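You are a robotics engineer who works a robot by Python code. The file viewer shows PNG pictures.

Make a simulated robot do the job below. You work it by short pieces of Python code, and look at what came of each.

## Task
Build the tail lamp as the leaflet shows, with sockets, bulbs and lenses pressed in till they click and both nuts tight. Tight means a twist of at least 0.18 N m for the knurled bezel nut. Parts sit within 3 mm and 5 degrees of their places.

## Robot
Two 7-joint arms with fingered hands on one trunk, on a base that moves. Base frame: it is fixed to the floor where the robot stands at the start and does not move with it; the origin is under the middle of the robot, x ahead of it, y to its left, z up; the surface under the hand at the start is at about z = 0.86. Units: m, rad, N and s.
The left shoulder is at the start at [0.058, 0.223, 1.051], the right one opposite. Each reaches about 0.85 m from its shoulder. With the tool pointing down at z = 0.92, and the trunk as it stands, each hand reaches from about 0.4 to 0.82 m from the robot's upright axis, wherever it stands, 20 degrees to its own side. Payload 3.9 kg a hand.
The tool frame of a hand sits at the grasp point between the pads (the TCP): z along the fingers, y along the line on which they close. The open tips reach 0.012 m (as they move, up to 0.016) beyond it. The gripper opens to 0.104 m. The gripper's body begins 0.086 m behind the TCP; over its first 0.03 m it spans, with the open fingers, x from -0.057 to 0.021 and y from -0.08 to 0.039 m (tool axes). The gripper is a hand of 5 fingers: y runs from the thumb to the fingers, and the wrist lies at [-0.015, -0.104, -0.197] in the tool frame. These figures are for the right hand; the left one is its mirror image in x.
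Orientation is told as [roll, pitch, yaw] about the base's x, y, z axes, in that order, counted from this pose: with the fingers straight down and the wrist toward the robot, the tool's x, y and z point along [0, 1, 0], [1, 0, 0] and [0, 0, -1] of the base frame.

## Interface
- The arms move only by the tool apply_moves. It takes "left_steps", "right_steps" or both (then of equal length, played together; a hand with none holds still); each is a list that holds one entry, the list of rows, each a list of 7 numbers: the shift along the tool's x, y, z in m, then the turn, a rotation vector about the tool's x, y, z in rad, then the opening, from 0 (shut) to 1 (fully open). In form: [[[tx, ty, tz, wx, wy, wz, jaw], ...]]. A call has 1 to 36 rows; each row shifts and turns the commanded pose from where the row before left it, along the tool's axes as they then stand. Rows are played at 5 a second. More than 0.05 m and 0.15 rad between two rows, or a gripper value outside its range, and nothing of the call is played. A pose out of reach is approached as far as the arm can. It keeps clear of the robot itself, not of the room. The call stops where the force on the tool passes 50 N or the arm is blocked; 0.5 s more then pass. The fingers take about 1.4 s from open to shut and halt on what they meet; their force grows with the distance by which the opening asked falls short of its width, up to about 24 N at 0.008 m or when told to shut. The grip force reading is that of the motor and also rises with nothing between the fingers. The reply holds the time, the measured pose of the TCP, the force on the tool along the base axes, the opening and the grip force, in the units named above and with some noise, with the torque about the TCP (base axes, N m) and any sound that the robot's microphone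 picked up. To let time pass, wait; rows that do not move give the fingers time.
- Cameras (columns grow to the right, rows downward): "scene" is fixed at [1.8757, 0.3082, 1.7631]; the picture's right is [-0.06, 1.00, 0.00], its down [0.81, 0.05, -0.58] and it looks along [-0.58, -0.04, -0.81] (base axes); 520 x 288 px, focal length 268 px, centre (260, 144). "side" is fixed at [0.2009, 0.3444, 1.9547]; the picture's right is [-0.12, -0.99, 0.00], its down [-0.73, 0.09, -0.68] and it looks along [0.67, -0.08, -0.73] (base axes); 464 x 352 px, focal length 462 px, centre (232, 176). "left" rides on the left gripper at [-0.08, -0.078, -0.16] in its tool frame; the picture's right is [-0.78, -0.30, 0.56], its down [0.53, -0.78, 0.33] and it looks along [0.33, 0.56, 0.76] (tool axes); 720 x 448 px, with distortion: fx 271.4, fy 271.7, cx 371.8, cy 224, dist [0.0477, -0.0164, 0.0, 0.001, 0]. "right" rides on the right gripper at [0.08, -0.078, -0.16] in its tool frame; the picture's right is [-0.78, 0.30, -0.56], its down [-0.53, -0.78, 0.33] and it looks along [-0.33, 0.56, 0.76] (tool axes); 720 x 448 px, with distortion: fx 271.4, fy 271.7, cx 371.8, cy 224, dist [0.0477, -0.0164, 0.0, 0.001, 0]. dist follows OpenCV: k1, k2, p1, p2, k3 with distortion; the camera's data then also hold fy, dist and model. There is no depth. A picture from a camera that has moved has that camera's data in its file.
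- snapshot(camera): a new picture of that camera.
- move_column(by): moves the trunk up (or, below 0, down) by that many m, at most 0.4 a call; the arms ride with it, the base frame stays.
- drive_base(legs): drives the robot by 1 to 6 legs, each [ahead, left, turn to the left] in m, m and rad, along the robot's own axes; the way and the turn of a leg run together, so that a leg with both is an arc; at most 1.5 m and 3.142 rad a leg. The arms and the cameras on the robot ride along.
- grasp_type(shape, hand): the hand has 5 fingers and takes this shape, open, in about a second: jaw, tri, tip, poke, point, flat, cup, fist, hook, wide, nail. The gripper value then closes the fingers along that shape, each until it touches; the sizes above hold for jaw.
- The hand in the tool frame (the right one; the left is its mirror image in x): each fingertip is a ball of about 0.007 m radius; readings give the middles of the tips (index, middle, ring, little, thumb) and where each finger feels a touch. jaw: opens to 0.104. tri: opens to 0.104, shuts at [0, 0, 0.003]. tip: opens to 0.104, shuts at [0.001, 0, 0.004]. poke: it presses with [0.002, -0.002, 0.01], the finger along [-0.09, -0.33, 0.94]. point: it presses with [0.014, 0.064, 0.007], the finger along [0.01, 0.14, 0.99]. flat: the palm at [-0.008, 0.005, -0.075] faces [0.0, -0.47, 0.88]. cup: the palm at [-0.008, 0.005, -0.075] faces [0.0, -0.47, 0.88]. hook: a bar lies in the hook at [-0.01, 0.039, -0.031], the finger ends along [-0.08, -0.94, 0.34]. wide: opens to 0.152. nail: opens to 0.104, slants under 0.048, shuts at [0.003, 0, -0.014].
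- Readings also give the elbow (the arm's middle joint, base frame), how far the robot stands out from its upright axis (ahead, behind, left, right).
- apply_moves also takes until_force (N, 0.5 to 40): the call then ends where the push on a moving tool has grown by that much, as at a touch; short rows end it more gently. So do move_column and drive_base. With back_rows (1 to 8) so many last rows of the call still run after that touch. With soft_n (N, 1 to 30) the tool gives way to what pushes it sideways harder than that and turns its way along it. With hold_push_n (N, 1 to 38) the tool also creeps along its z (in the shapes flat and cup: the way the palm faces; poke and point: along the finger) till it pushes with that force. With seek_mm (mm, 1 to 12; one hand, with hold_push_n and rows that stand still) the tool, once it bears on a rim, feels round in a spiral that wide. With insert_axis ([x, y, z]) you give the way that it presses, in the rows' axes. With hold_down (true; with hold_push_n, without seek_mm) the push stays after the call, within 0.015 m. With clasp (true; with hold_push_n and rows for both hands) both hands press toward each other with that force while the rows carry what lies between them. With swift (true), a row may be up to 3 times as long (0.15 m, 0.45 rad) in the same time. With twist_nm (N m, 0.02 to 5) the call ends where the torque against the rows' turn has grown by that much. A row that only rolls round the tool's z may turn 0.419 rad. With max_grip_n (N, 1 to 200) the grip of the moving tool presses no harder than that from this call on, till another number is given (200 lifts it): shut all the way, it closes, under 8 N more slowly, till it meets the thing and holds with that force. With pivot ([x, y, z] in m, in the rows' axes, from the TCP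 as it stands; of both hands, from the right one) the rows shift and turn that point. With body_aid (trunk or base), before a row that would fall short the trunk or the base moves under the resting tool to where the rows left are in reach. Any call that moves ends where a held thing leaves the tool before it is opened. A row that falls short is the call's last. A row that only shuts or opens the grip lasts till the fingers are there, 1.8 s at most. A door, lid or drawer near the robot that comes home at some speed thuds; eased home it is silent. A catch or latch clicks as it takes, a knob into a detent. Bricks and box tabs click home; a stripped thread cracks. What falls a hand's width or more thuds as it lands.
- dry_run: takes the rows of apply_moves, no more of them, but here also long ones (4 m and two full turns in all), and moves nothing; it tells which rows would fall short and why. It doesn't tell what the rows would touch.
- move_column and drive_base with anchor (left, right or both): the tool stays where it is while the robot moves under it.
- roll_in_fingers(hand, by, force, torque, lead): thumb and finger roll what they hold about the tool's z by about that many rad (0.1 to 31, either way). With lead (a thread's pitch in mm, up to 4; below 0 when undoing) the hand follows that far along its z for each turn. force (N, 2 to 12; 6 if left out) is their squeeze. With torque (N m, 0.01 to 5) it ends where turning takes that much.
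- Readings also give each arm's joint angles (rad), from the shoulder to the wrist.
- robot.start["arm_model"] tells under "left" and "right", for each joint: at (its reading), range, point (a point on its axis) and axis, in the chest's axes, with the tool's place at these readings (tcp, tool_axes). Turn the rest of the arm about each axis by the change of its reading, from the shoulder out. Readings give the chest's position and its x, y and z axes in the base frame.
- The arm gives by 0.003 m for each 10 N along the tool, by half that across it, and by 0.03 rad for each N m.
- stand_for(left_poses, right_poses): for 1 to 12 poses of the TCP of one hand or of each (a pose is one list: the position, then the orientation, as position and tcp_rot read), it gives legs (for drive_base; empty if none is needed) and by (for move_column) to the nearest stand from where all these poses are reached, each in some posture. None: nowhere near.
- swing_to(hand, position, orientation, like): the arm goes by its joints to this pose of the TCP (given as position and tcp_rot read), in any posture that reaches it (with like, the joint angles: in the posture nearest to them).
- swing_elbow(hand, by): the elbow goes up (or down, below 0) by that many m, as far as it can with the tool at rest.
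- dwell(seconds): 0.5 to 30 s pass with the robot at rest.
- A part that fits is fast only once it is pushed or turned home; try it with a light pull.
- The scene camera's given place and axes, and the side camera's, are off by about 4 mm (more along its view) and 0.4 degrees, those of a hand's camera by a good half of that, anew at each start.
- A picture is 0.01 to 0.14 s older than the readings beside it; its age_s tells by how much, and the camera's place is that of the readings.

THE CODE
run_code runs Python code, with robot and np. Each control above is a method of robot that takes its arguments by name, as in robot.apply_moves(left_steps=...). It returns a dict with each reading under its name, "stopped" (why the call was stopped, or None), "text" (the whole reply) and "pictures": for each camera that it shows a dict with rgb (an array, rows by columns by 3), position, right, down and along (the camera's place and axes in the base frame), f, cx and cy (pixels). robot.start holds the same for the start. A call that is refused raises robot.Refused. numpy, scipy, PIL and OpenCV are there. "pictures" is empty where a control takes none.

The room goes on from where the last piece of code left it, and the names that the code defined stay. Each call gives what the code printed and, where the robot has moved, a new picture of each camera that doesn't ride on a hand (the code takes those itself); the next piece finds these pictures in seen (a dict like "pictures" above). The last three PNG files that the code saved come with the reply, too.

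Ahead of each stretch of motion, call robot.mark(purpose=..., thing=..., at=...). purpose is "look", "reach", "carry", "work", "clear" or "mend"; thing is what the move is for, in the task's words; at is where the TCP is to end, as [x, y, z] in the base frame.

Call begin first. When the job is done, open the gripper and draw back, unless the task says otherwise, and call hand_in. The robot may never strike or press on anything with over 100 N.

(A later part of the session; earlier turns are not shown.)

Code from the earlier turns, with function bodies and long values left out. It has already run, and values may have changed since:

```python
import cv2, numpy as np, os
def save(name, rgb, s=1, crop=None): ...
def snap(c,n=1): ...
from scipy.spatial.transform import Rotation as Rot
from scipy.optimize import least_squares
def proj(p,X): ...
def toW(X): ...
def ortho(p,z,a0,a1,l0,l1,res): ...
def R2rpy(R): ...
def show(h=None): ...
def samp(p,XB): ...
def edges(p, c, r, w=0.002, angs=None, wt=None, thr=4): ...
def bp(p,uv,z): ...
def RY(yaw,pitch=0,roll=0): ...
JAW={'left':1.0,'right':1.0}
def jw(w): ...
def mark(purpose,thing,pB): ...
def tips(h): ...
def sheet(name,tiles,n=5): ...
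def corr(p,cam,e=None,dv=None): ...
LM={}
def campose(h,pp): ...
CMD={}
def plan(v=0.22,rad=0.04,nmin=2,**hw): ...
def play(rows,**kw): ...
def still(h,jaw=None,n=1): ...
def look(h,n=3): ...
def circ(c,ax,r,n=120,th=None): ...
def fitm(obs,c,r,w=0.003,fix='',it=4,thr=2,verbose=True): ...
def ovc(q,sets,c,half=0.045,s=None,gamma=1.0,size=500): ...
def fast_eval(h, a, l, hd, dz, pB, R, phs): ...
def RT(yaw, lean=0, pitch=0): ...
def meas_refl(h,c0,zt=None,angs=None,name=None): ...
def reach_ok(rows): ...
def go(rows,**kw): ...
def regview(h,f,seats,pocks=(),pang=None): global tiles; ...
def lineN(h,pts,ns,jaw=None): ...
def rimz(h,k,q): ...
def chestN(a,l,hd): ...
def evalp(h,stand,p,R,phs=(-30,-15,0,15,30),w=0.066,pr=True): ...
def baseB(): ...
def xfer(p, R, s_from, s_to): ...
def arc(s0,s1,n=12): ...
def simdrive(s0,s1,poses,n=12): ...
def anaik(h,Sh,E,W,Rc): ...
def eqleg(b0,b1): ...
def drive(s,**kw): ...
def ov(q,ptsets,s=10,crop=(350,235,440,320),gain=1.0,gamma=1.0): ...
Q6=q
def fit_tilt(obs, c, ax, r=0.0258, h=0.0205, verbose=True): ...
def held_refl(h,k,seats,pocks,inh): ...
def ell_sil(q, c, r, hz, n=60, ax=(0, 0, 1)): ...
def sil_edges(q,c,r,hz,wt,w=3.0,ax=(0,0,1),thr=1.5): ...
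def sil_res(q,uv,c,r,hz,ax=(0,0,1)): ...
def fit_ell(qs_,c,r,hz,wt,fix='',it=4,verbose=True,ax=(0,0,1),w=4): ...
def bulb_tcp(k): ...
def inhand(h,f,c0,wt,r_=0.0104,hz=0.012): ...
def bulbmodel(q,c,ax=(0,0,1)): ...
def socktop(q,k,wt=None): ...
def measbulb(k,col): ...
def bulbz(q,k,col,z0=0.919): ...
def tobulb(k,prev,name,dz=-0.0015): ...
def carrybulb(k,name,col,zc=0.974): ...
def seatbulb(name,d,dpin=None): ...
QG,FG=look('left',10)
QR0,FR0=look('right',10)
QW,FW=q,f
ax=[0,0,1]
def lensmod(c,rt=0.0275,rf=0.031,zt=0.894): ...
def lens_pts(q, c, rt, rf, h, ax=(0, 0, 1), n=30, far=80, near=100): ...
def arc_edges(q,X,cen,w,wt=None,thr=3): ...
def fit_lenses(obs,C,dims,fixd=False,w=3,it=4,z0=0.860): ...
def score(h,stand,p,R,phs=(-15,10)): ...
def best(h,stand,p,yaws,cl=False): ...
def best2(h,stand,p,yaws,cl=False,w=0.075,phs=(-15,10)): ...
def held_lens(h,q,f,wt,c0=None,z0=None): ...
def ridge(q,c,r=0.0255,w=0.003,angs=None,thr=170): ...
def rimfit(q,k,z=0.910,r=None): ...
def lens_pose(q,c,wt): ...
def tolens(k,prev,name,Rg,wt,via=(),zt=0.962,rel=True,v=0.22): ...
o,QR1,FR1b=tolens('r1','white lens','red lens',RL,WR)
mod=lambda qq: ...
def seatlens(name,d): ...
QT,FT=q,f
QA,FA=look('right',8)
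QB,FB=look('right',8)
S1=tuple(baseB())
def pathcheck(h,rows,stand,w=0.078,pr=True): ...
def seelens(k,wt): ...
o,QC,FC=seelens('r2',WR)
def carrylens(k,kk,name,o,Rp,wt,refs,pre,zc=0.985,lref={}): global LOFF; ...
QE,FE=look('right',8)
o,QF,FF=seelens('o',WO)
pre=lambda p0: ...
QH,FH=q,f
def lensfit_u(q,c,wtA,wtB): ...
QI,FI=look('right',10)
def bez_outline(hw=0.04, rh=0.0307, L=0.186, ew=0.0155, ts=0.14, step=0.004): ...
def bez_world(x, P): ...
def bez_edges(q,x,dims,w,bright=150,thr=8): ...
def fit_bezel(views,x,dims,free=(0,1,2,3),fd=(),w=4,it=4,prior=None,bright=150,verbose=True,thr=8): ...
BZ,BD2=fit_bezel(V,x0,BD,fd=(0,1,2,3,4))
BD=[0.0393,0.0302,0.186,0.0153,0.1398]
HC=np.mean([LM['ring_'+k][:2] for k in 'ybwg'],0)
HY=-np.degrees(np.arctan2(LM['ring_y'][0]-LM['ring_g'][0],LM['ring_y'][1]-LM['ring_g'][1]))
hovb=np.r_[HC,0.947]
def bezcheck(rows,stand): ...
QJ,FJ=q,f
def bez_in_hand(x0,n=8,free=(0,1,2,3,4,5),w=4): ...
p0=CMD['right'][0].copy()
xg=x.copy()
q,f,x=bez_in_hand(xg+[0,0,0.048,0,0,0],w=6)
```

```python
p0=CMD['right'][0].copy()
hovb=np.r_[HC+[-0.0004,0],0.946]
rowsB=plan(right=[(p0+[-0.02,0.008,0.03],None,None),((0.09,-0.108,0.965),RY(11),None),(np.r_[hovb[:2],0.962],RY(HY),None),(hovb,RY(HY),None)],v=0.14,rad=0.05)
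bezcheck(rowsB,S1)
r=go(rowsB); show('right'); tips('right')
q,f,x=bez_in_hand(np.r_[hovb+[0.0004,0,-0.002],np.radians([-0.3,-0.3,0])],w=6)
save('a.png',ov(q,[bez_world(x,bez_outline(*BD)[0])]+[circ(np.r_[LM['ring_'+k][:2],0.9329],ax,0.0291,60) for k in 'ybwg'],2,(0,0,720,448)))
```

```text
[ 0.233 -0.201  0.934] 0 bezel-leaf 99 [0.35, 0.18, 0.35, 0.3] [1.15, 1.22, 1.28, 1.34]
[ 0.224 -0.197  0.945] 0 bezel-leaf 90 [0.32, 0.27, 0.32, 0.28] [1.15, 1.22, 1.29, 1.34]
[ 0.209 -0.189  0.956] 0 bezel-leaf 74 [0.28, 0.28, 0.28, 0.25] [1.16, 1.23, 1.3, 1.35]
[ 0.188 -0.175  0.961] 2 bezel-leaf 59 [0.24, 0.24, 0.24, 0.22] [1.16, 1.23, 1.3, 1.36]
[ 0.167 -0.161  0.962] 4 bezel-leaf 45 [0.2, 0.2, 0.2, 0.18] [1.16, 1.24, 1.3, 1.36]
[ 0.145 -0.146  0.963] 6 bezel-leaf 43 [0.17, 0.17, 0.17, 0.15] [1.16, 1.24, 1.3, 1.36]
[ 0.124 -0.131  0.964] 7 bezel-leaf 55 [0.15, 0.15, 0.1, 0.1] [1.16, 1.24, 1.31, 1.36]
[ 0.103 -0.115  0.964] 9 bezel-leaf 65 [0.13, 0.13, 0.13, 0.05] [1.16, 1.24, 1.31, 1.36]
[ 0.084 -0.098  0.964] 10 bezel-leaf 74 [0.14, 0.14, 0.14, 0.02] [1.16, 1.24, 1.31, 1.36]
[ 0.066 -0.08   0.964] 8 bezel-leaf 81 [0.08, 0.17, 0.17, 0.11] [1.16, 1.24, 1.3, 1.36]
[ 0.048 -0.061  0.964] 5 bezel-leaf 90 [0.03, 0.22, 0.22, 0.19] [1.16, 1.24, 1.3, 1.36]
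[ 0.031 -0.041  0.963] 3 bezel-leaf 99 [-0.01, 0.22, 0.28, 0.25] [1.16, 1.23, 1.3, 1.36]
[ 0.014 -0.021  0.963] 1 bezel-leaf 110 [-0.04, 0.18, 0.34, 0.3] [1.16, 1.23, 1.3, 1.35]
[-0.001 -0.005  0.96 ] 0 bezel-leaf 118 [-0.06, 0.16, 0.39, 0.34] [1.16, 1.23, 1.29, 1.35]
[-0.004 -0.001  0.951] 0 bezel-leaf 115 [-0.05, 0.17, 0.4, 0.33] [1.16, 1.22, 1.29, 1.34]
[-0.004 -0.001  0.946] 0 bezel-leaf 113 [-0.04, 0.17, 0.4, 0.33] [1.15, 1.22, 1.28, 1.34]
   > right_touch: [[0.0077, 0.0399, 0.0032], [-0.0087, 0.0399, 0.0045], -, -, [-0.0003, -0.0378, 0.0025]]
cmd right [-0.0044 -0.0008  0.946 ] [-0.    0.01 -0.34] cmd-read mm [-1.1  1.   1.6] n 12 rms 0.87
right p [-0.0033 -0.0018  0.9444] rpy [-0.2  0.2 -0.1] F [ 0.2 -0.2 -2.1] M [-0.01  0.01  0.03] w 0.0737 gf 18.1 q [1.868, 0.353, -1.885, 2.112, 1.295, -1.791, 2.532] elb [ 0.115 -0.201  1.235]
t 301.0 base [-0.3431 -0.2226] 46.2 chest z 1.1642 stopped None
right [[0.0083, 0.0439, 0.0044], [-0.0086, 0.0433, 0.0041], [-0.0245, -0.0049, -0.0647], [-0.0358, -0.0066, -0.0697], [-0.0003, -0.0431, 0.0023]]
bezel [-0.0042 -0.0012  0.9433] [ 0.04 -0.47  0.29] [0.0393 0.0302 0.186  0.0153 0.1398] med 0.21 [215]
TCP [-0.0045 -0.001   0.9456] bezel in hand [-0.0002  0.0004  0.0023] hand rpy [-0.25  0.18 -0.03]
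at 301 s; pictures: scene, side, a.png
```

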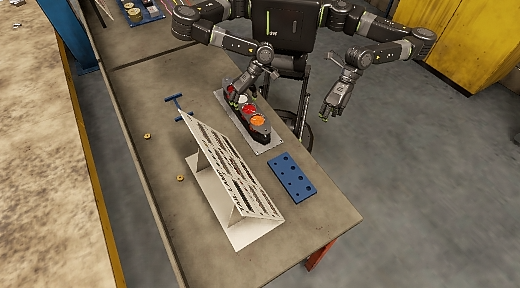

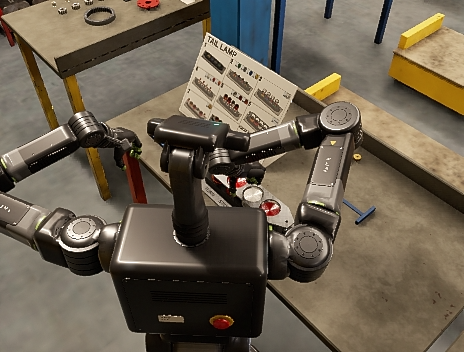

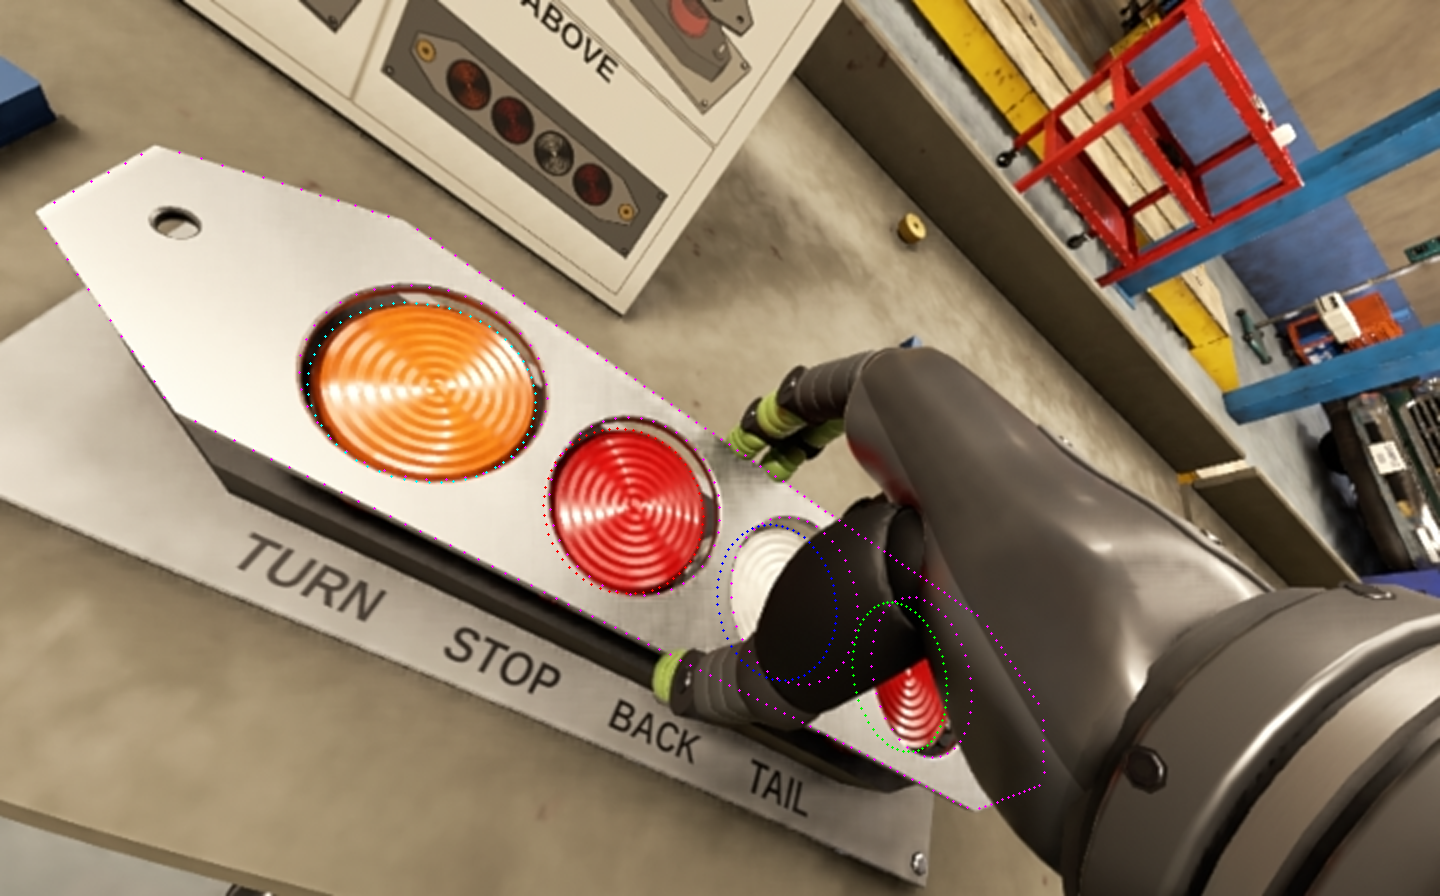

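```python
def ringcentre(q,c0,z=0.9335,r0=0.004,r1=0.024,mask=None):
    res=0.0002; c=np.array(c0[:2],float)
    aa=np.arange(-0.03,0.03,res); A,L=np.meshgrid(aa+c[0],aa+c[1],indexing='ij')
    I=samp(q,np.stack([A,L,np.full_like(A,z)],-1)).astype(float); g=I.sum(-1)
    from scipy.ndimage import gaussian_filter,binary_erosion
    good=binary_erosion(I.max(-1)>120,iterations=10)
    if mask is not None: good&=binary_erosion(mask(A,L,I),iterations=8)
    ga=gaussian_filter(g,1.5,order=(1,0)); gl=gaussian_filter(g,1.5,order=(0,1)); m=np.hypot(ga,gl)
    for it in range(5):
        rr=np.hypot(A-c[0],L-c[1]); ok=good&(rr>r0)&(rr<r1)&(m>np.percentile(m[good&(rr<r1)],40))
        u=np.stack([ga[ok],gl[ok]],-1)/m[ok,None]; P=np.stack([A[ok],L[ok]],-1); n=np.c_[-u[:,1],u[:,0]]
        e=np.sum(n*(P-c),1)/rr[ok]; w=m[ok]/(1+(e/0.15)**2)**2/rr[ok]
        c=np.linalg.solve((n*w[:,None]).T@n,(n*w[:,None]).T@np.sum(n*P,1))
    return c,int(ok.sum())
def holes(x): return bez_world(x,np.array([[0,0.105],[0,0.035],[0,-0.035],[0,-0.105]]))
def align(q,x):
    H=holes(x); out=[]
    for k,h in zip('ybwg',H):
        try: c,n=ringcentre(q,LM['ring_'+k])
        except Exception as e: print(k,'fail'); continue
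        print(k,'lens-LM',((c-LM['ring_'+k][:2])*1000).round(2),'lens-hole',((c-h[:2])*1000).round(2),'n',n,'hole z',h[2].round(4)); out.append(c)
    return out
cs=align(q,x)
im=ortho(q,0.9335,-0.05,0.045,-0.15,0.15,0.0002).copy()
for c_ in cs:
    u,v=int((0.15-c_[1])/0.0002),int((0.045-c_[0])/0.0002); cv2.circle(im,(u,v),int(0.0291/0.0002),(0,255,255),1); cv2.circle(im,(u,v),2,(0,0,255),-1)
save('a.png',im)
```

```text
y lens-LM [ 0.56 -0.54] lens-hole [ 1.53 -0.22] n 26179 hole z 0.9424
b lens-LM [ 0.35 -1.42] lens-hole [ 0.89 -1.14] n 26112 hole z 0.943
w lens-LM [ 2.3 -0.2] lens-hole [2.41 0.06] n 9142 hole z 0.9436
g lens-LM [-2.3 -4.3] lens-hole [-2.6  -4.06] n 10937 hole z 0.9442
at 301 s; pictures: a.png
```

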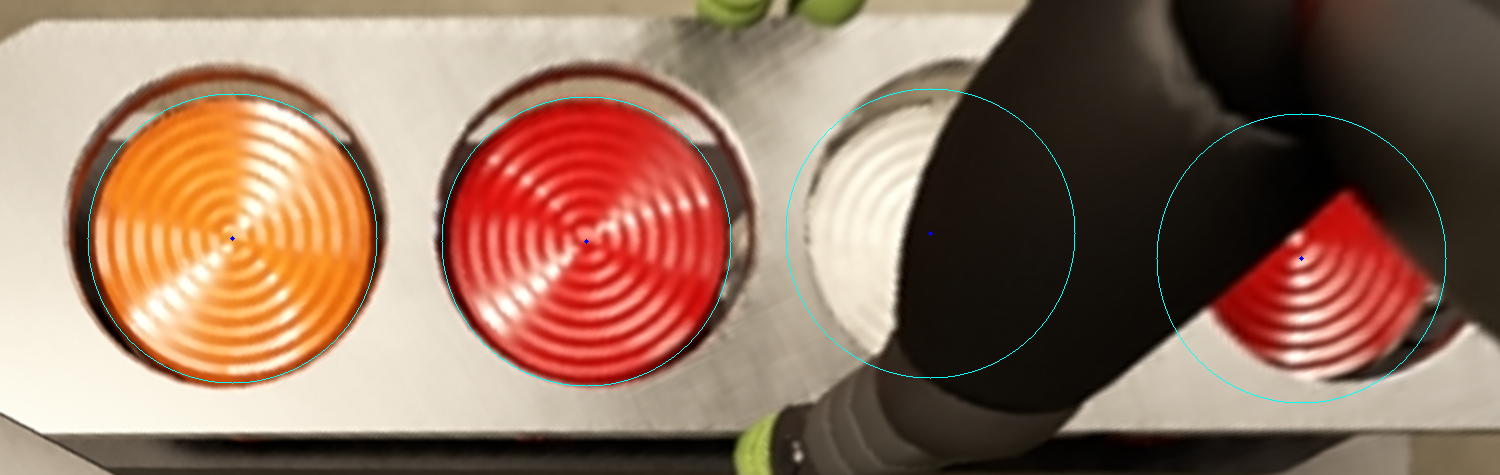

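```python
def lenstops(q,z=0.9333,r=0.0280):
    out={}
    for k,an,wt in (('y',np.r_[-120:121:4],[1,0,-1]),('b',np.r_[-125:61:4],[1,-0.7,-0.3]),('w',np.r_[0:55:2],[1,1,1]),('g',np.r_[-165:-118:2],[1,-0.5,-0.5])):
        c,rr=fitm([(q,an,wt)],np.r_[LM['ring_'+k][:2],z],r,0.0025,fix='z' if k in 'yb' else 'zr',verbose=False); out[k]=(c,rr,an)
        print(k,((c[:2]-LM['ring_'+k][:2])*1000).round(2),round(rr,4))
    return out
LT=lenstops(q); print((holes(x)[:,:2]-[LM['ring_'+k][:2] for k in 'ybwg'])*1000)
qd=corr(snap('side',12),'side'); qs=corr(snap('scene',12),'scene')
tl=[ovc(q,[circ(c,ax,rr,th=an)],c,0.04,size=400) for c,rr,an in LT.values()]
sheet('a.png',tl,4)
# lens places from the earlier free views
for nm,qq,ks in (('QA',QA,'wg'),('QT',QT,'wg'),('QI',QI,'yb'),('QE',QE,'bw'),('QH',QH,'b')):
    for k in ks:
        try: c_,n=ringcentre(qq,LM['ring_'+k]); print(nm,k,((c_-LM['ring_'+k][:2])*1000).round(2),n)
        except Exception as e: print(nm,k,'fail')
```

```text
y [ 1.14 -0.49] 0.028
b [ 0.91 -1.54] 0.028
w [ 0.54 -2.88] 0.028
g [ 1.76 -4.07] 0.028
[[-0.9696 -0.3223]
 [-0.5382 -0.2815]
 [-0.1181 -0.2588]
 [ 0.3029 -0.2412]]
QA w [0.25 0.96] 26394
QA g [0.35 0.65] 26097
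QT w [ 0.2  -0.55] 26230
QT g [ 0.6  -1.09] 24789
QI y [ 0.24 -0.62] 23624
QI b [ 1.38 -2.8 ] 20528
QE b [ 0.47 -0.1 ] 23566
QE w [-0.03 -1.39] 19198
QH b [ 0.62 -2.26] 20663
at 301 s; pictures: a.png
```

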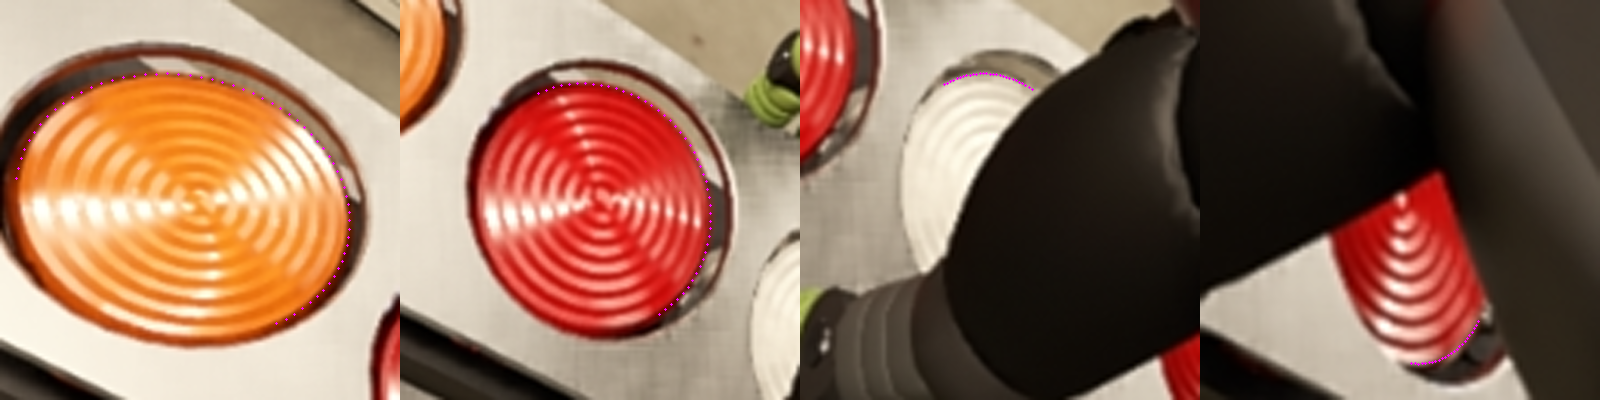

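```python
ARCS=(('y',np.r_[-120:121:4],[1,0,-1],0.105),('b',np.r_[-125:61:4],[1,-0.7,-0.3],0.035),('w',np.r_[0:55:2],[1,1,1],-0.035),('g',np.r_[-165:-118:2],[1,-0.5,-0.5],-0.105))
def fit_tops(q,v=None,arcs=ARCS,fixr=False):
    v=np.array([*HC,0.936,np.radians(HY),0.0275]) if v is None else np.array(v); w=0.003; r0=v[4]
    cen=lambda v,s:np.r_[v[0]-s*np.sin(v[3]),v[1]+s*np.cos(v[3]),v[2]]
    for it in range(4):
        U=[(s,edges(q,cen(v,s),v[4],w,an,wt,2)) for k,an,wt,s in arcs]
        s_=least_squares(lambda v:np.concatenate([(np.linalg.norm(bp(q,uv,v[2])[:,:2]-cen(v,s)[:2],axis=1)-v[4])*1000 for s,uv in U if len(uv)]+[[(v[4]-r0)*(1e5 if fixr else 1)]]),v,loss='cauchy',f_scale=0.3,x_scale=0.001); v=s_.x; w=max(0.0013,w*0.6)
    print('tops',v[:3],np.degrees(v[3]).round(2),v[4].round(4),'med',np.median(np.abs(s_.fun)).round(2),[len(u) for s,u in U]); return v
v=fit_tops(q)
print('bezel',x[:3],np.degrees(x[3:]).round(2),' need d',((v[:2]-x[:2])*1000).round(2),'dyaw',np.degrees(v[3]-x[3]).round(2),'gap',x[2]-0.003-v[2])
xs,_=fit_bezel([(qd,0.7,0.6),(qs,0.7,0.6)],x,BD,free=(0,1,3),bright=60,thr=4)
sheet('a.png',[ovc(qq,[bez_world(x,bez_outline(*BD)[0])],x[:3],0.19,size=700) for qq in (qd,qs)],2)
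```

```text
tops [-0.0039 -0.0019  0.9359] -0.44 0.0273 med 0.11 [59, 47, 28, 24]
bezel [-0.0042 -0.0012  0.9433] [ 0.04 -0.47  0.29]  need d [ 0.24 -0.7 ] dyaw -0.47 gap 0.004447512330747361
bezel [-0.0039 -0.0011  0.9433] [-0.05 -0.47  0.29] [0.0393 0.0302 0.186  0.0153 0.1398] med 0.41 [209, 178]
at 301 s; pictures: a.png
```

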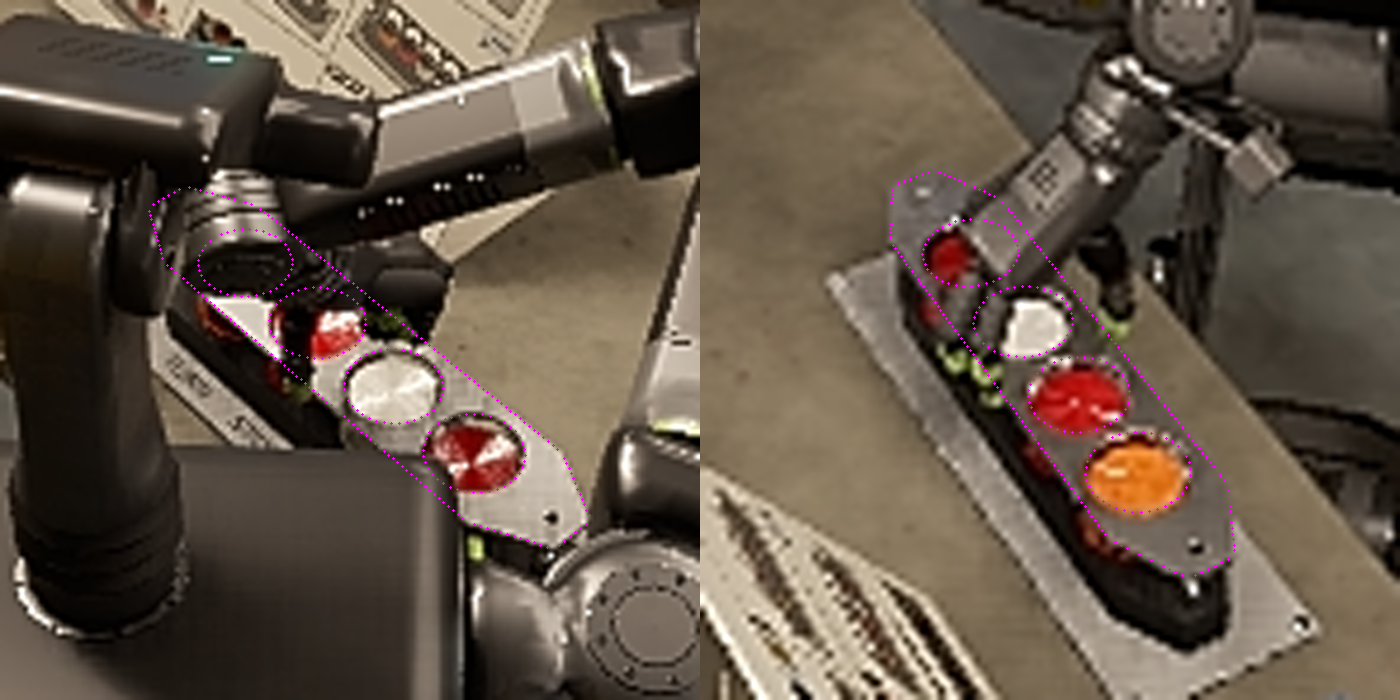

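```python
p0,R0c=CMD['right']; Rn=Rot.from_rotvec(np.radians([0.45,-0.25,-0.42])).as_matrix()@R0c; xy=p0[:2]+[0.0003,-0.0006]
def rowsto(h,pts,ns):
    p,R=CMD[h]; rows=[]
    for (t,Rt),n in zip(pts,ns):
        rv=Rot.from_matrix(R.T@Rt).as_rotvec()/n; dp=(np.array(t)-p)/n
        for i in range(n):
            rows.append([*map(float,R.T@dp),*map(float,rv),JAW[h]]); R=R@Rot.from_rotvec(rv).as_matrix(); p=p+dp
    return rows
r=go({'right':rowsto('right',[(np.r_[xy,0.944],Rn),(np.r_[xy,0.929],Rn)],[1,4])},until_force=4); show('right')
q,f,x=bez_in_hand(np.r_[x[:2],0.9265,np.radians([-0.4,0,0])],w=5)
v=fit_tops(q,v,arcs=(('y',np.r_[-180:180:4],[1,0,-1],0.105),('b',np.r_[-180:180:4],[1,-0.7,-0.3],0.035),('g',np.r_[-175:-110:2],[1,-0.5,-0.5],-0.105)))
print('need d',((v[:2]-x[:2])*1000).round(2),'dyaw',np.degrees(v[3]-x[3]).round(2))
save('a.png',ov(q,[bez_world(x,bez_outline(*BD)[0])],2,(0,0,720,448)))
```

```text
> right_touch: [[0.0071, 0.0399, 0.0037], [-0.0091, 0.0401, 0.0041], -, -, [0.0005, -0.0384, 0.0025]]
cmd right [-0.004  -0.0014  0.9294] [ 0.46 -0.22 -0.73] cmd-read mm [-1.3 -0.2  0.1] n 12 rms 0.93
right p [-0.0027 -0.0011  0.9293] rpy [ 0.4 -0.2 -0.6] F [-0.4  0.4 -2.4] M [ 0.   -0.01  0.02] w 0.0737 gf 17.9 q [1.864, 0.325, -1.97, 2.105, 1.265, -1.726, 2.587] elb [ 0.109 -0.196  1.242]
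t 302.5 base [-0.3431 -0.2226] 46.2 chest z 1.1711 stopped None
bezel [-0.0035 -0.001   0.9277] [-0.34  1.49 -0.06] [0.0393 0.0302 0.186  0.0153 0.1398] med 0.21 [184]
TCP [-0.0037 -0.0012  0.9296] bezel in hand [0.0002 0.0002 0.0019] hand rpy [ 0.33 -0.19 -0.59]
tops [-0.0039 -0.0007  0.9327] -0.24 0.0294 med 0.1 [90, 90, 20]
need d [-0.4   0.31] dyaw 0.1
at 303 s; pictures: scene, side, a.png
```

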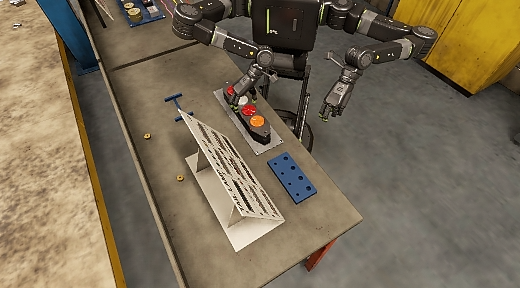

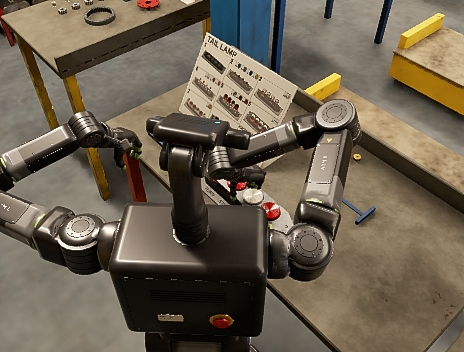

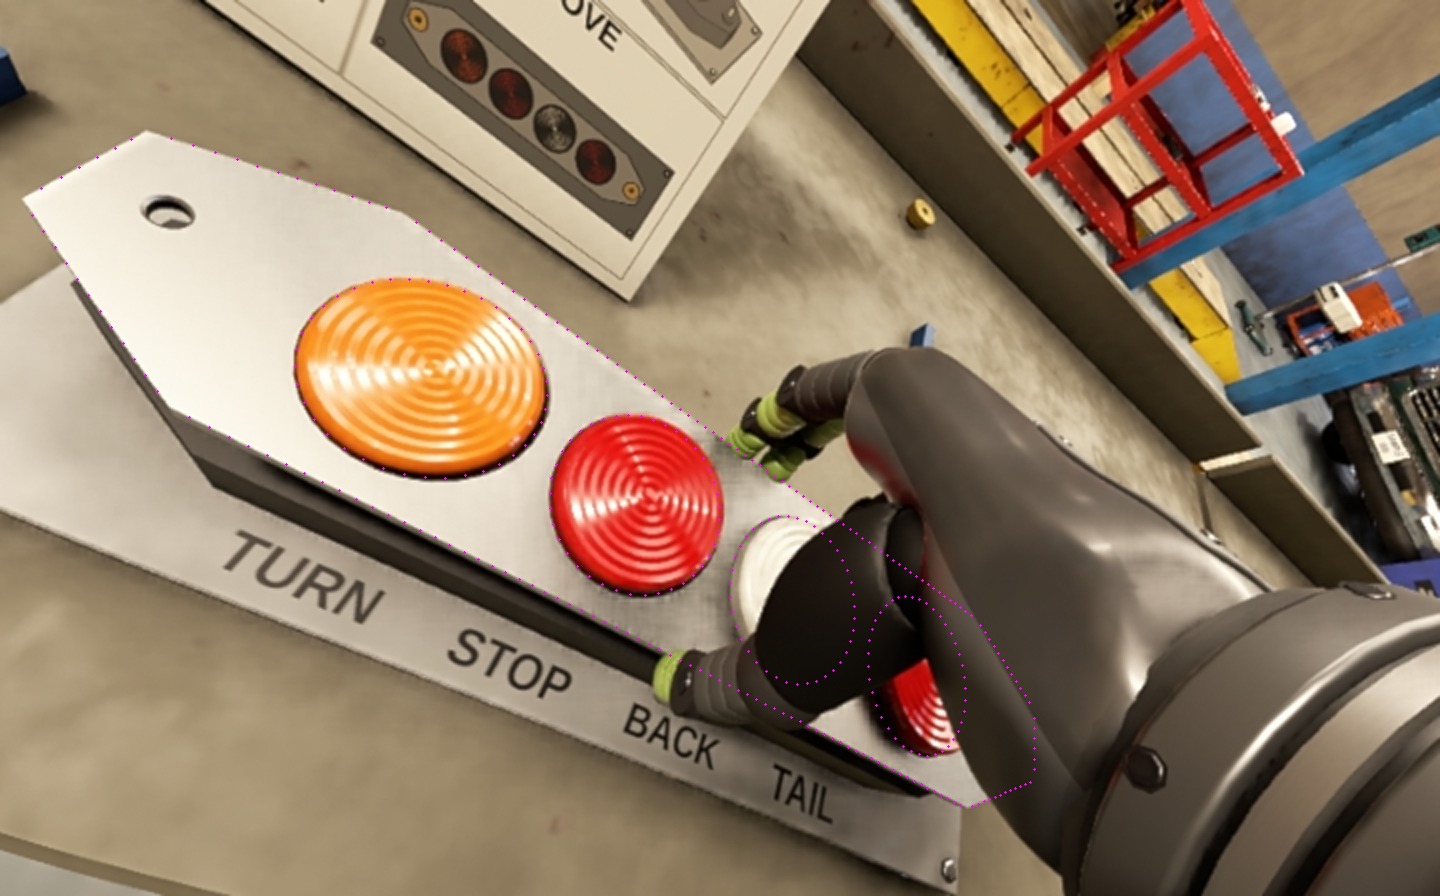

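```python
p0,R0c=CMD['right']; Rn=Rot.from_rotvec(np.radians([-1.4,0,0.05])).as_matrix()@R0c; xy=p0[:2]+[-0.0003,0.0002]
r=go({'right':rowsto('right',[(np.r_[xy,0.9275],Rn),(np.r_[xy,0.9075],Rn)],[1,6])},until_force=4); show('right')
q,f=look('right',8); pT,RT_=campose('right',f)
x,_=fit_bezel([(q,1,2)],np.r_[pT+[0,0,-0.002],np.radians([-0.3,0.3,0])],BD,free=(0,1,2,3,4,5),w=6)
save('a.png',ov(q,[bez_world(x,bez_outline(*BD)[0])],2,(0,0,720,448)))
```

```text
> right_touch: [[0.0083, 0.0404, 0.0041], [-0.0088, 0.0397, 0.0035], -, -, [-0.0002, -0.0383, 0.0034]]
   > stopped in row 7 (right hand): the force on the tool changed by as much as was asked; the commanded pose now lies on the row's line, as far along as the tool got
STOPPED stopped in row 7 (right hand): the force on the tool changed by as much as was asked; the commanded pose now lies on the row's line, as far along as the tool got
cmd right [-0.0043 -0.0009  0.9091] [-0.93 -0.25 -0.69] cmd-read mm [-0.4  0.4 -1.6] n 12 rms 0.91
right p [-0.0039 -0.0014  0.9107] rpy [-0.9 -0.1 -0.7] F [-0.7 -1.1 -1.2] M [0.04 0.01 0.04] w 0.0658 gf 17.8 q [1.822, 0.305, -1.993, 2.075, 1.239, -1.717, 2.585] elb [ 0.105 -0.186  1.23 ]
t 304.7 base [-0.3431 -0.2226] 46.2 chest z 1.1711 stopped stopped in row 7 (right hand): the force on the tool changed by as much as was asked; the commanded pose now lies on the row's line, as far along as the tool got
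bezel [-0.0035 -0.0002  0.9078] [-0.34 -0.14  0.2 ] [0.0393 0.0302 0.186  0.0153 0.1398] med 0.2 [109]
at 305 s; pictures: scene, side, a.png
```

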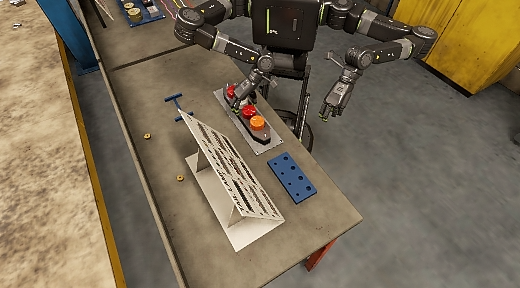

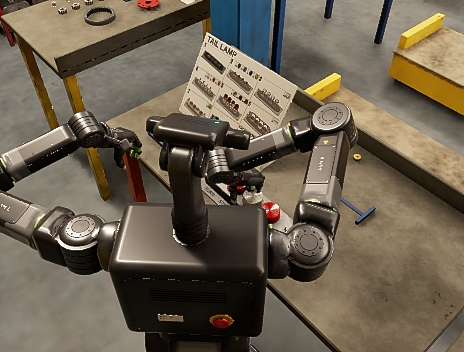

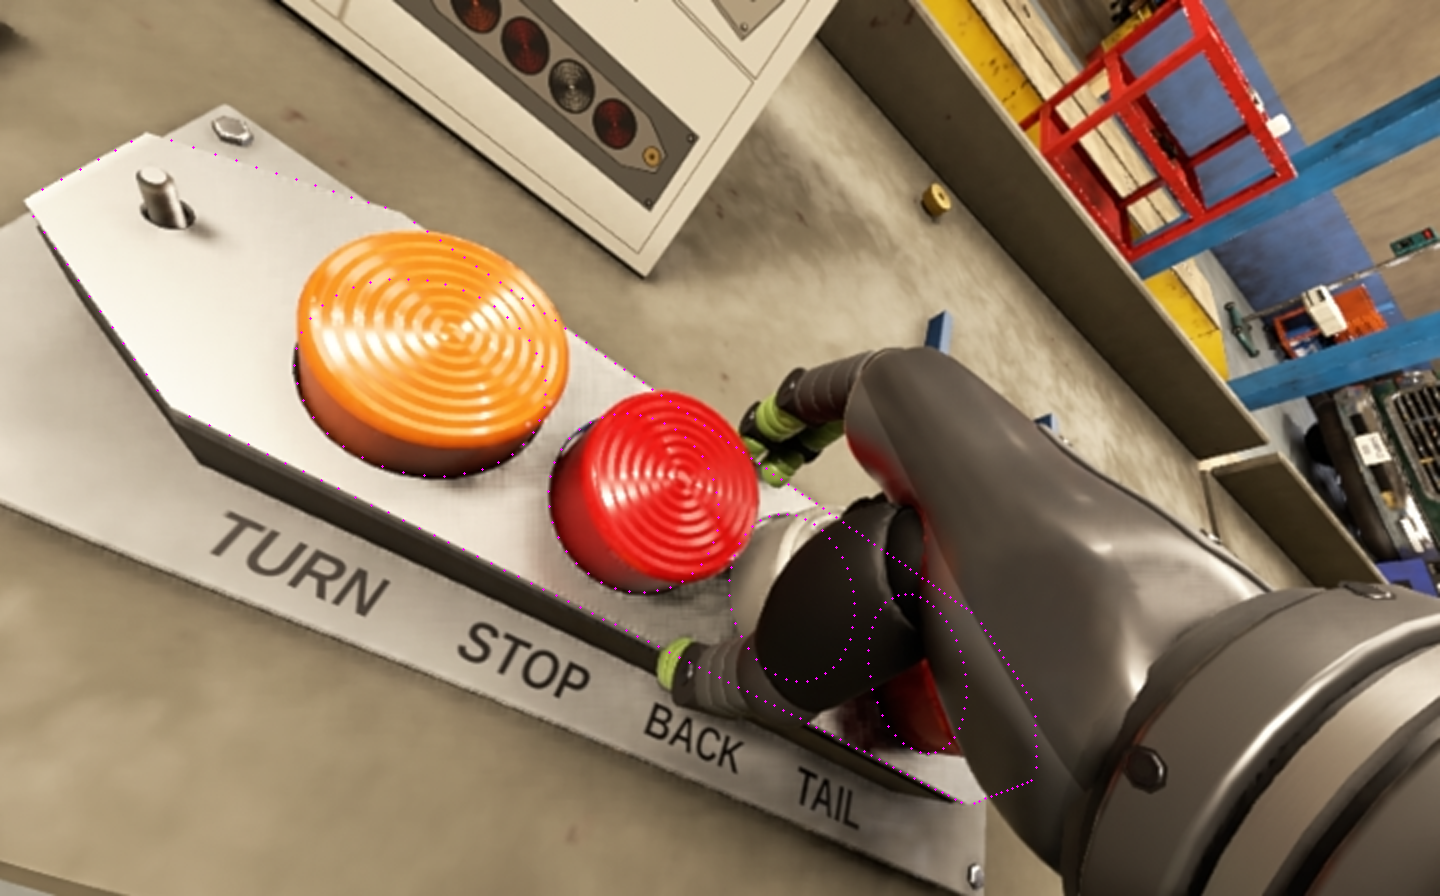

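```python
p0=CMD['right'][0].copy(); mark('clear','bezel',p0+[0,0,0.06])
r=play({'right':[[0,0,0,0,0,0,jw(0.092)],[0,0,0,0,0,0,jw(0.092)]]}); show('right'); tips('right')
q,f=look('right',10); QK,FK=q,f
x,_=fit_bezel([(q,1,2)],x-[0,0,0.001,0,0,0],BD,free=(0,1,2,3,4,5),w=4)
save('a.png',ov(q,[bez_world(x,bez_outline(*BD)[0])],2,(0,0,720,448)))
N1=np.array([0.409,-0.102,0.868]); N2=np.array([0.3598,0.1523,0.868])
sheet('b.png',[ovc(qq,[],N1,0.022,size=400,gamma=0.8) for qq in (QJ,QF,QT,QW)]+[ovc(qq,[],N2,0.022,size=400,gamma=0.8) for qq in (QC,Q6,QF,QB)],4)
```

```text
> left_mean force: [0.18, 0.04, 0.16]
   > right_mean force: [-0.39, 0.14, -0.29]
cmd right [-0.0042 -0.0009  0.9091] [-0.92 -0.24 -0.68] cmd-read mm [-0.6  0.5 -1.7] n 12 rms 0.89
right p [-0.0036 -0.0015  0.9108] rpy [-0.9 -0.1 -0.7] F [ 0.4  0.1 -1.2] M [ 0.01 -0.01 -0.03] w 0.0935 gf 0.1 q [1.822, 0.307, -1.993, 2.075, 1.239, -1.717, 2.585] elb [ 0.107 -0.189  1.23 ]
t 306.1 base [-0.3431 -0.2226] 46.2 chest z 1.1711 stopped None
right [[0.0077, 0.0529, 0.004], [-0.009, 0.0529, 0.004], [-0.0247, -0.007, -0.0562], [-0.0366, -0.0087, -0.0618], [0.0008, -0.0547, 0.0027]]
bezel [-0.0036 -0.0003  0.9079] [-0.35 -0.17  0.12] [0.0393 0.0302 0.186  0.0153 0.1398] med 0.2 [116]
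at 306 s; pictures: scene, side, a.png, b.png
```

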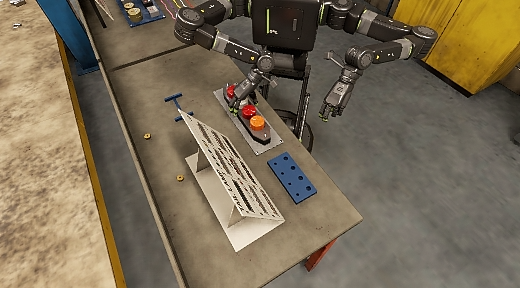

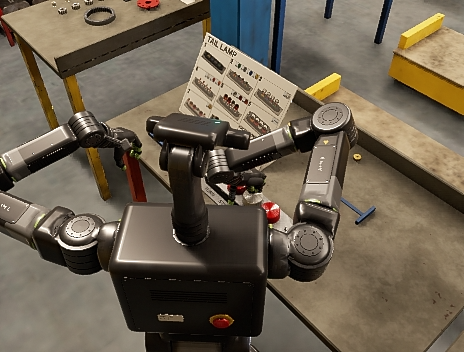

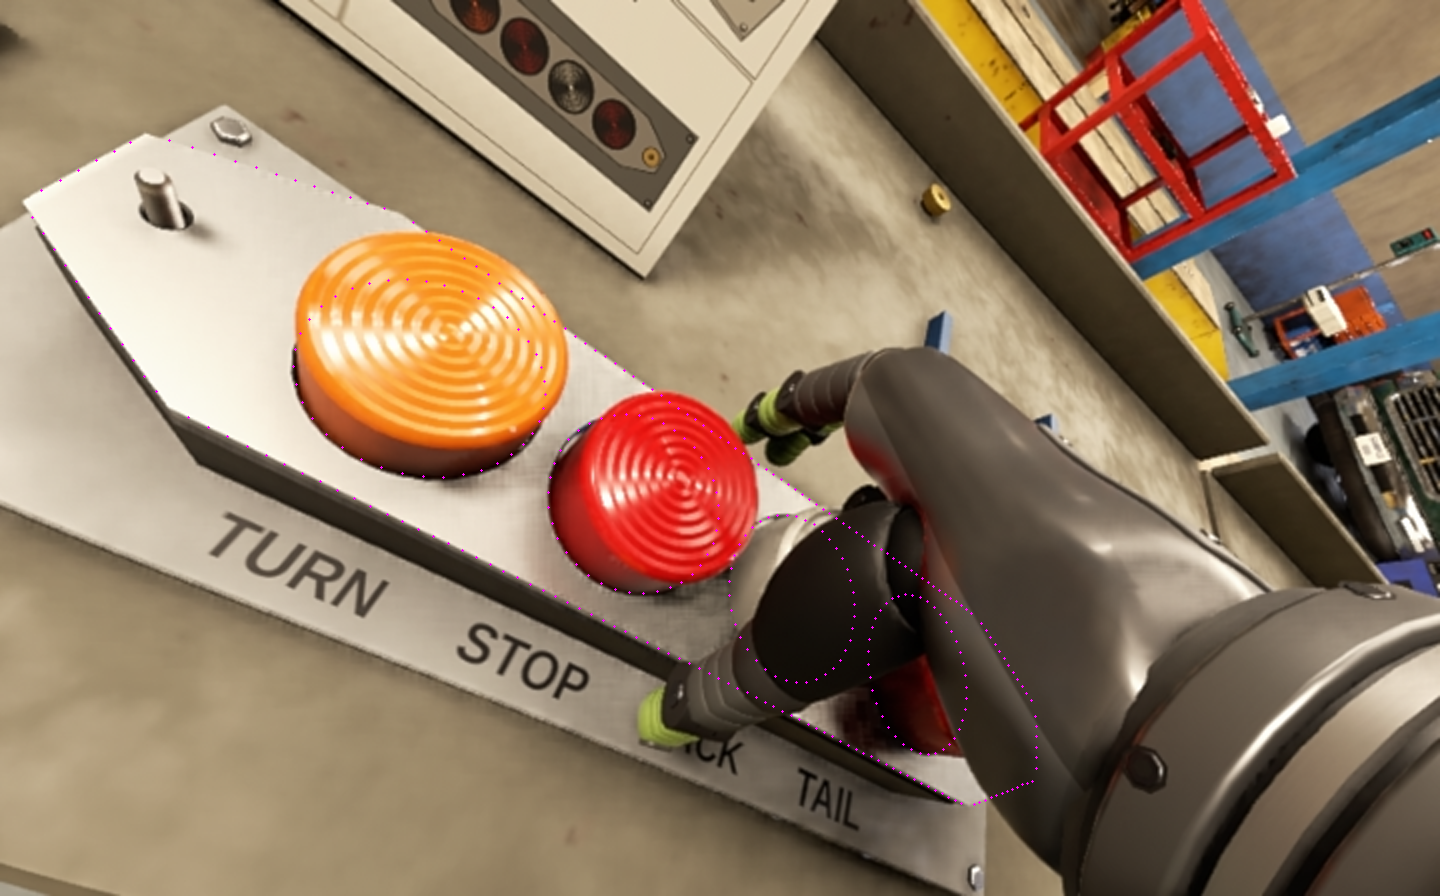

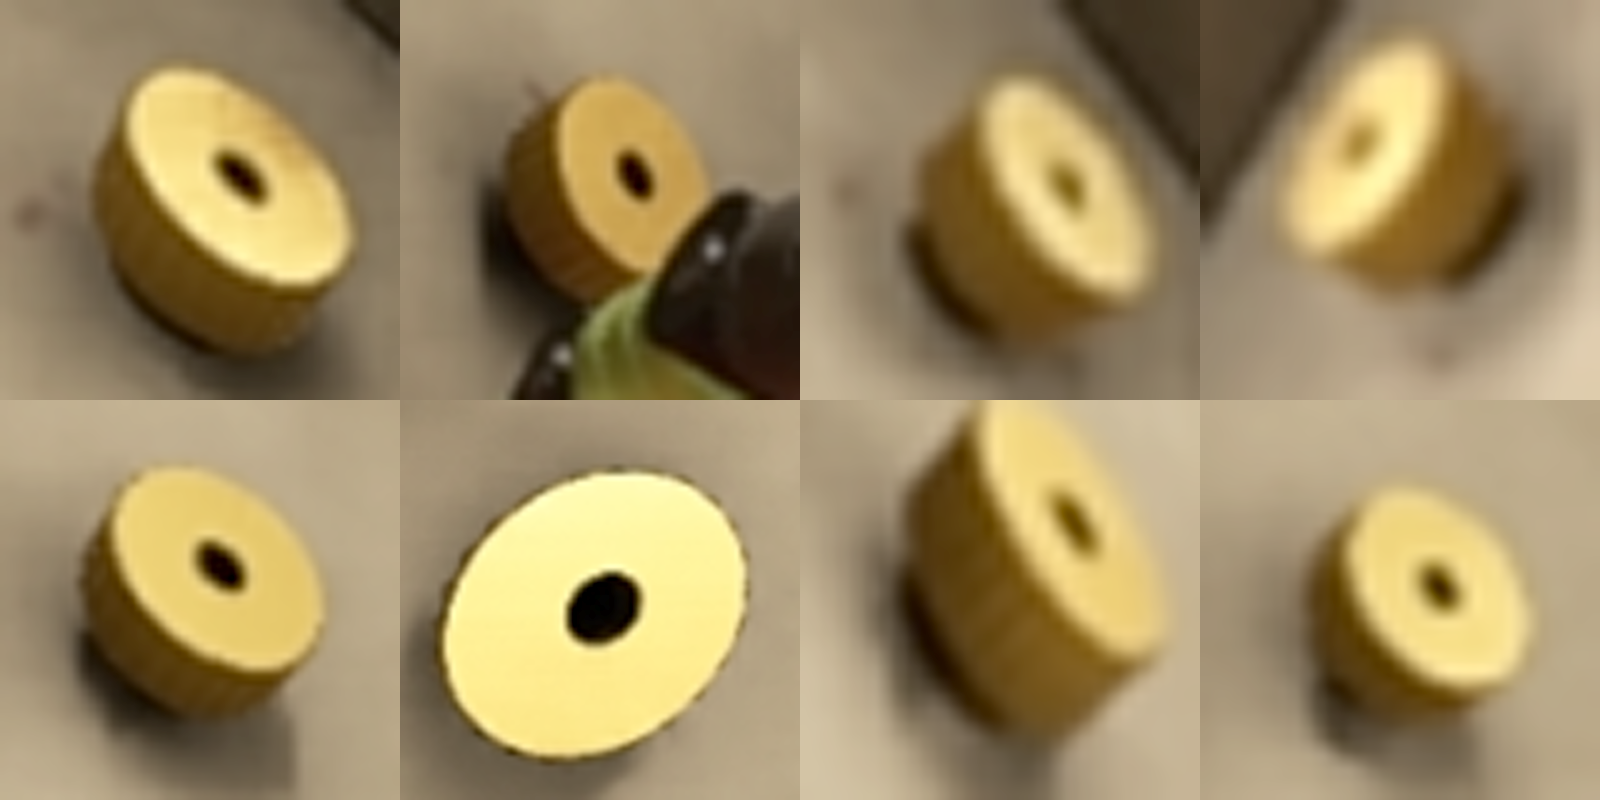

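```python
# studs and bosses from the earlier free views
def blob(q,X,r,sgn=1,it=3):
    uv=proj(q,toW(X))[0]; g=q['rgb'].astype(float).min(-1)
    yy,xx=np.mgrid[0:g.shape[0],0:g.shape[1]]+0.5
    for i in range(it):
        m=np.hypot(xx-uv[0],yy-uv[1])<r; v=sgn*g[m]; w=np.clip(v-(v.min()+0.6*(v.max()-v.min())),0,None); uv=np.array([(xx[m]*w).sum(),(yy[m]*w).sum()])/w.sum()
    return uv
SL=np.array([-0.0028,0.169,0.920]); SR=np.array([-0.0048,-0.171,0.920])
def studmod(S,zb=0.9025): return [circ(S,ax,0.003,16),circ([*S[:2],zb],ax,0.010,40),circ([*S[:2],0.8995],ax,0.010,40)]
sheet('a.png',[ovc(qq,studmod(SL),SL-[0,0,0.01],0.022,size=400,gamma=0.7) for qq in (QH,QI,QE,QK)]+[ovc(qq,studmod(SR),SR-[0,0,0.01],0.022,size=400,gamma=0.7) for qq in (QG,QW,QR0,QA)],4)
```

```text
at 306 s; pictures: a.png
```

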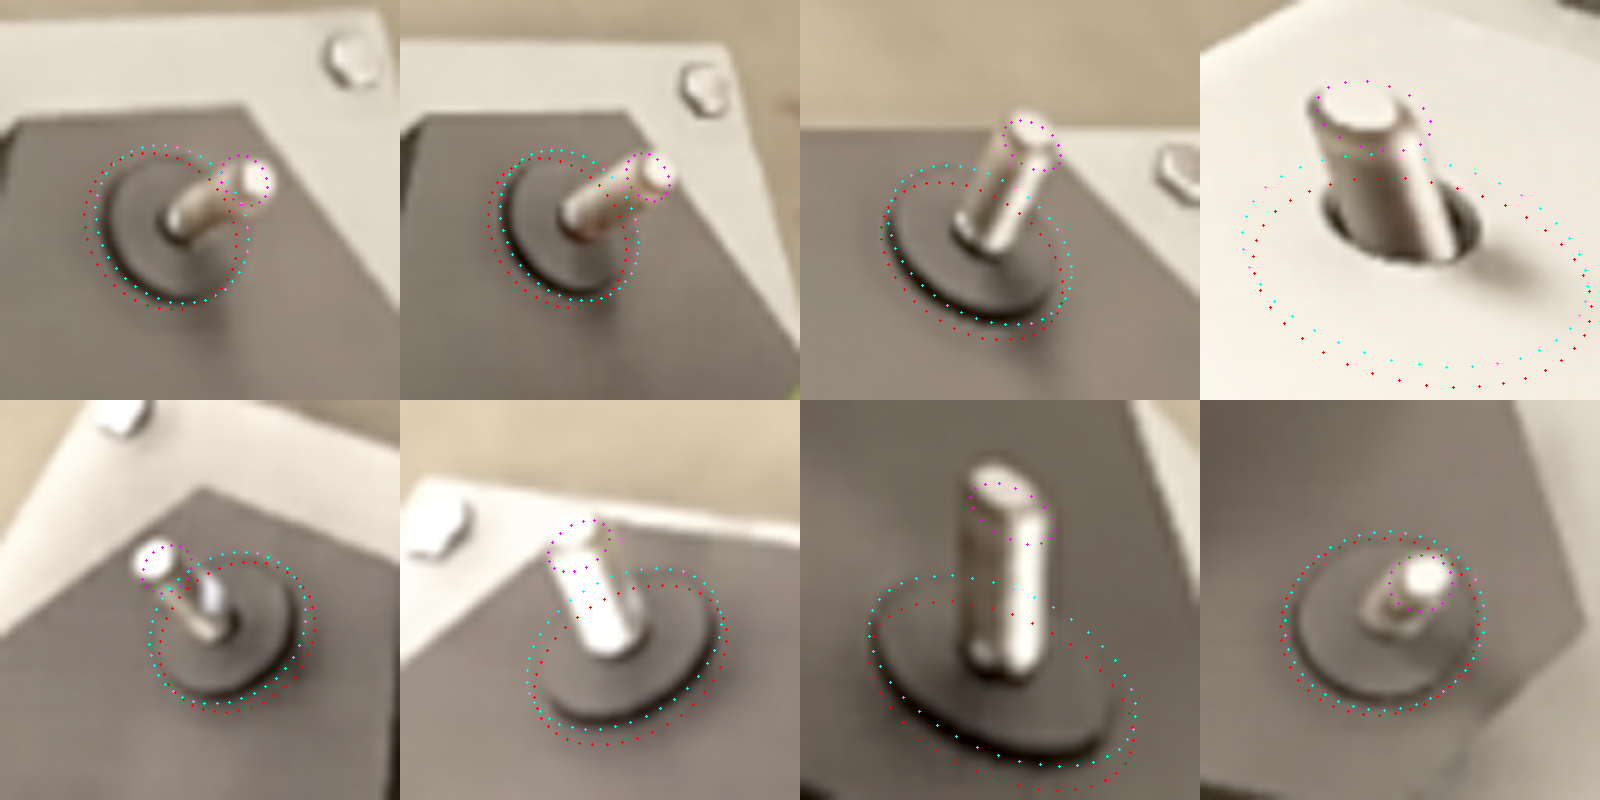

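```python
ql,fl=look('left',12)
def edge_line(a_,z,l0,l1): return np.array([[a_+0.0054*l_,l_,z] for l_ in np.arange(l0,l1,0.006)])
save('a.png',ov(ql,[],4,(400,0,720,260),gamma=0.8))
# plate thickness: near side face on the stand
Xt=bez_world(BZ,np.c_[np.full(30,-0.0393),np.linspace(-0.13,0.0,30)])
for nm,qq in (('QG',QG),('QR0',QR0),('QR1',QR1),('QW',QW),('QT',QT)):
    zs=np.arange(0.006,-0.012,-0.0005); X=Xt[:,None,:]+zs[None,:,None]*np.array([0,0,1.]) 
    if nm=='QT': X=X+[0,0.15,0]
    S=np.median(samp(qq,X)[...,2],0); print(nm,S.round().astype(int).tolist())
```

```text
QG [255, 255, 255, 255, 255, 254, 254, 254, 254, 254, 248, 234, 206, 168, 129, 98, 74, 63, 61, 67, 75, 84, 91, 98, 103, 104, 104, 103, 103, 101, 99, 99, 98, 97, 96, 95]
QR0 [244, 244, 244, 245, 245, 246, 246, 246, 245, 242, 229, 208, 177, 141, 105, 77, 57, 46, 43, 47, 51, 58, 66, 72, 75, 78, 77, 75, 73, 72, 72, 72, 73, 73, 72, 69]
QR1 [238, 238, 238, 238, 238, 238, 238, 239, 240, 235, 218, 185, 137, 91, 60, 44, 39, 40, 41, 44, 46, 50, 56, 60, 62, 63, 63, 63, 60, 58, 57, 56, 54, 52, 51, 51]
QW [254, 255, 255, 255, 255, 254, 254, 254, 254, 254, 249, 235, 210, 173, 133, 101, 79, 65, 62, 63, 72, 81, 89, 94, 98, 99, 97, 94, 93, 92, 90, 89, 89, 87, 86, 85]
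QT [203, 214, 206, 195, 192, 185, 167, 144, 120, 100, 94, 94, 93, 77, 59, 50, 48, 49, 50, 50, 51, 50, 49, 50, 50, 53, 56, 56, 56, 56, 54, 53, 53, 54, 55, 57]
at 306 s; pictures: a.png
```

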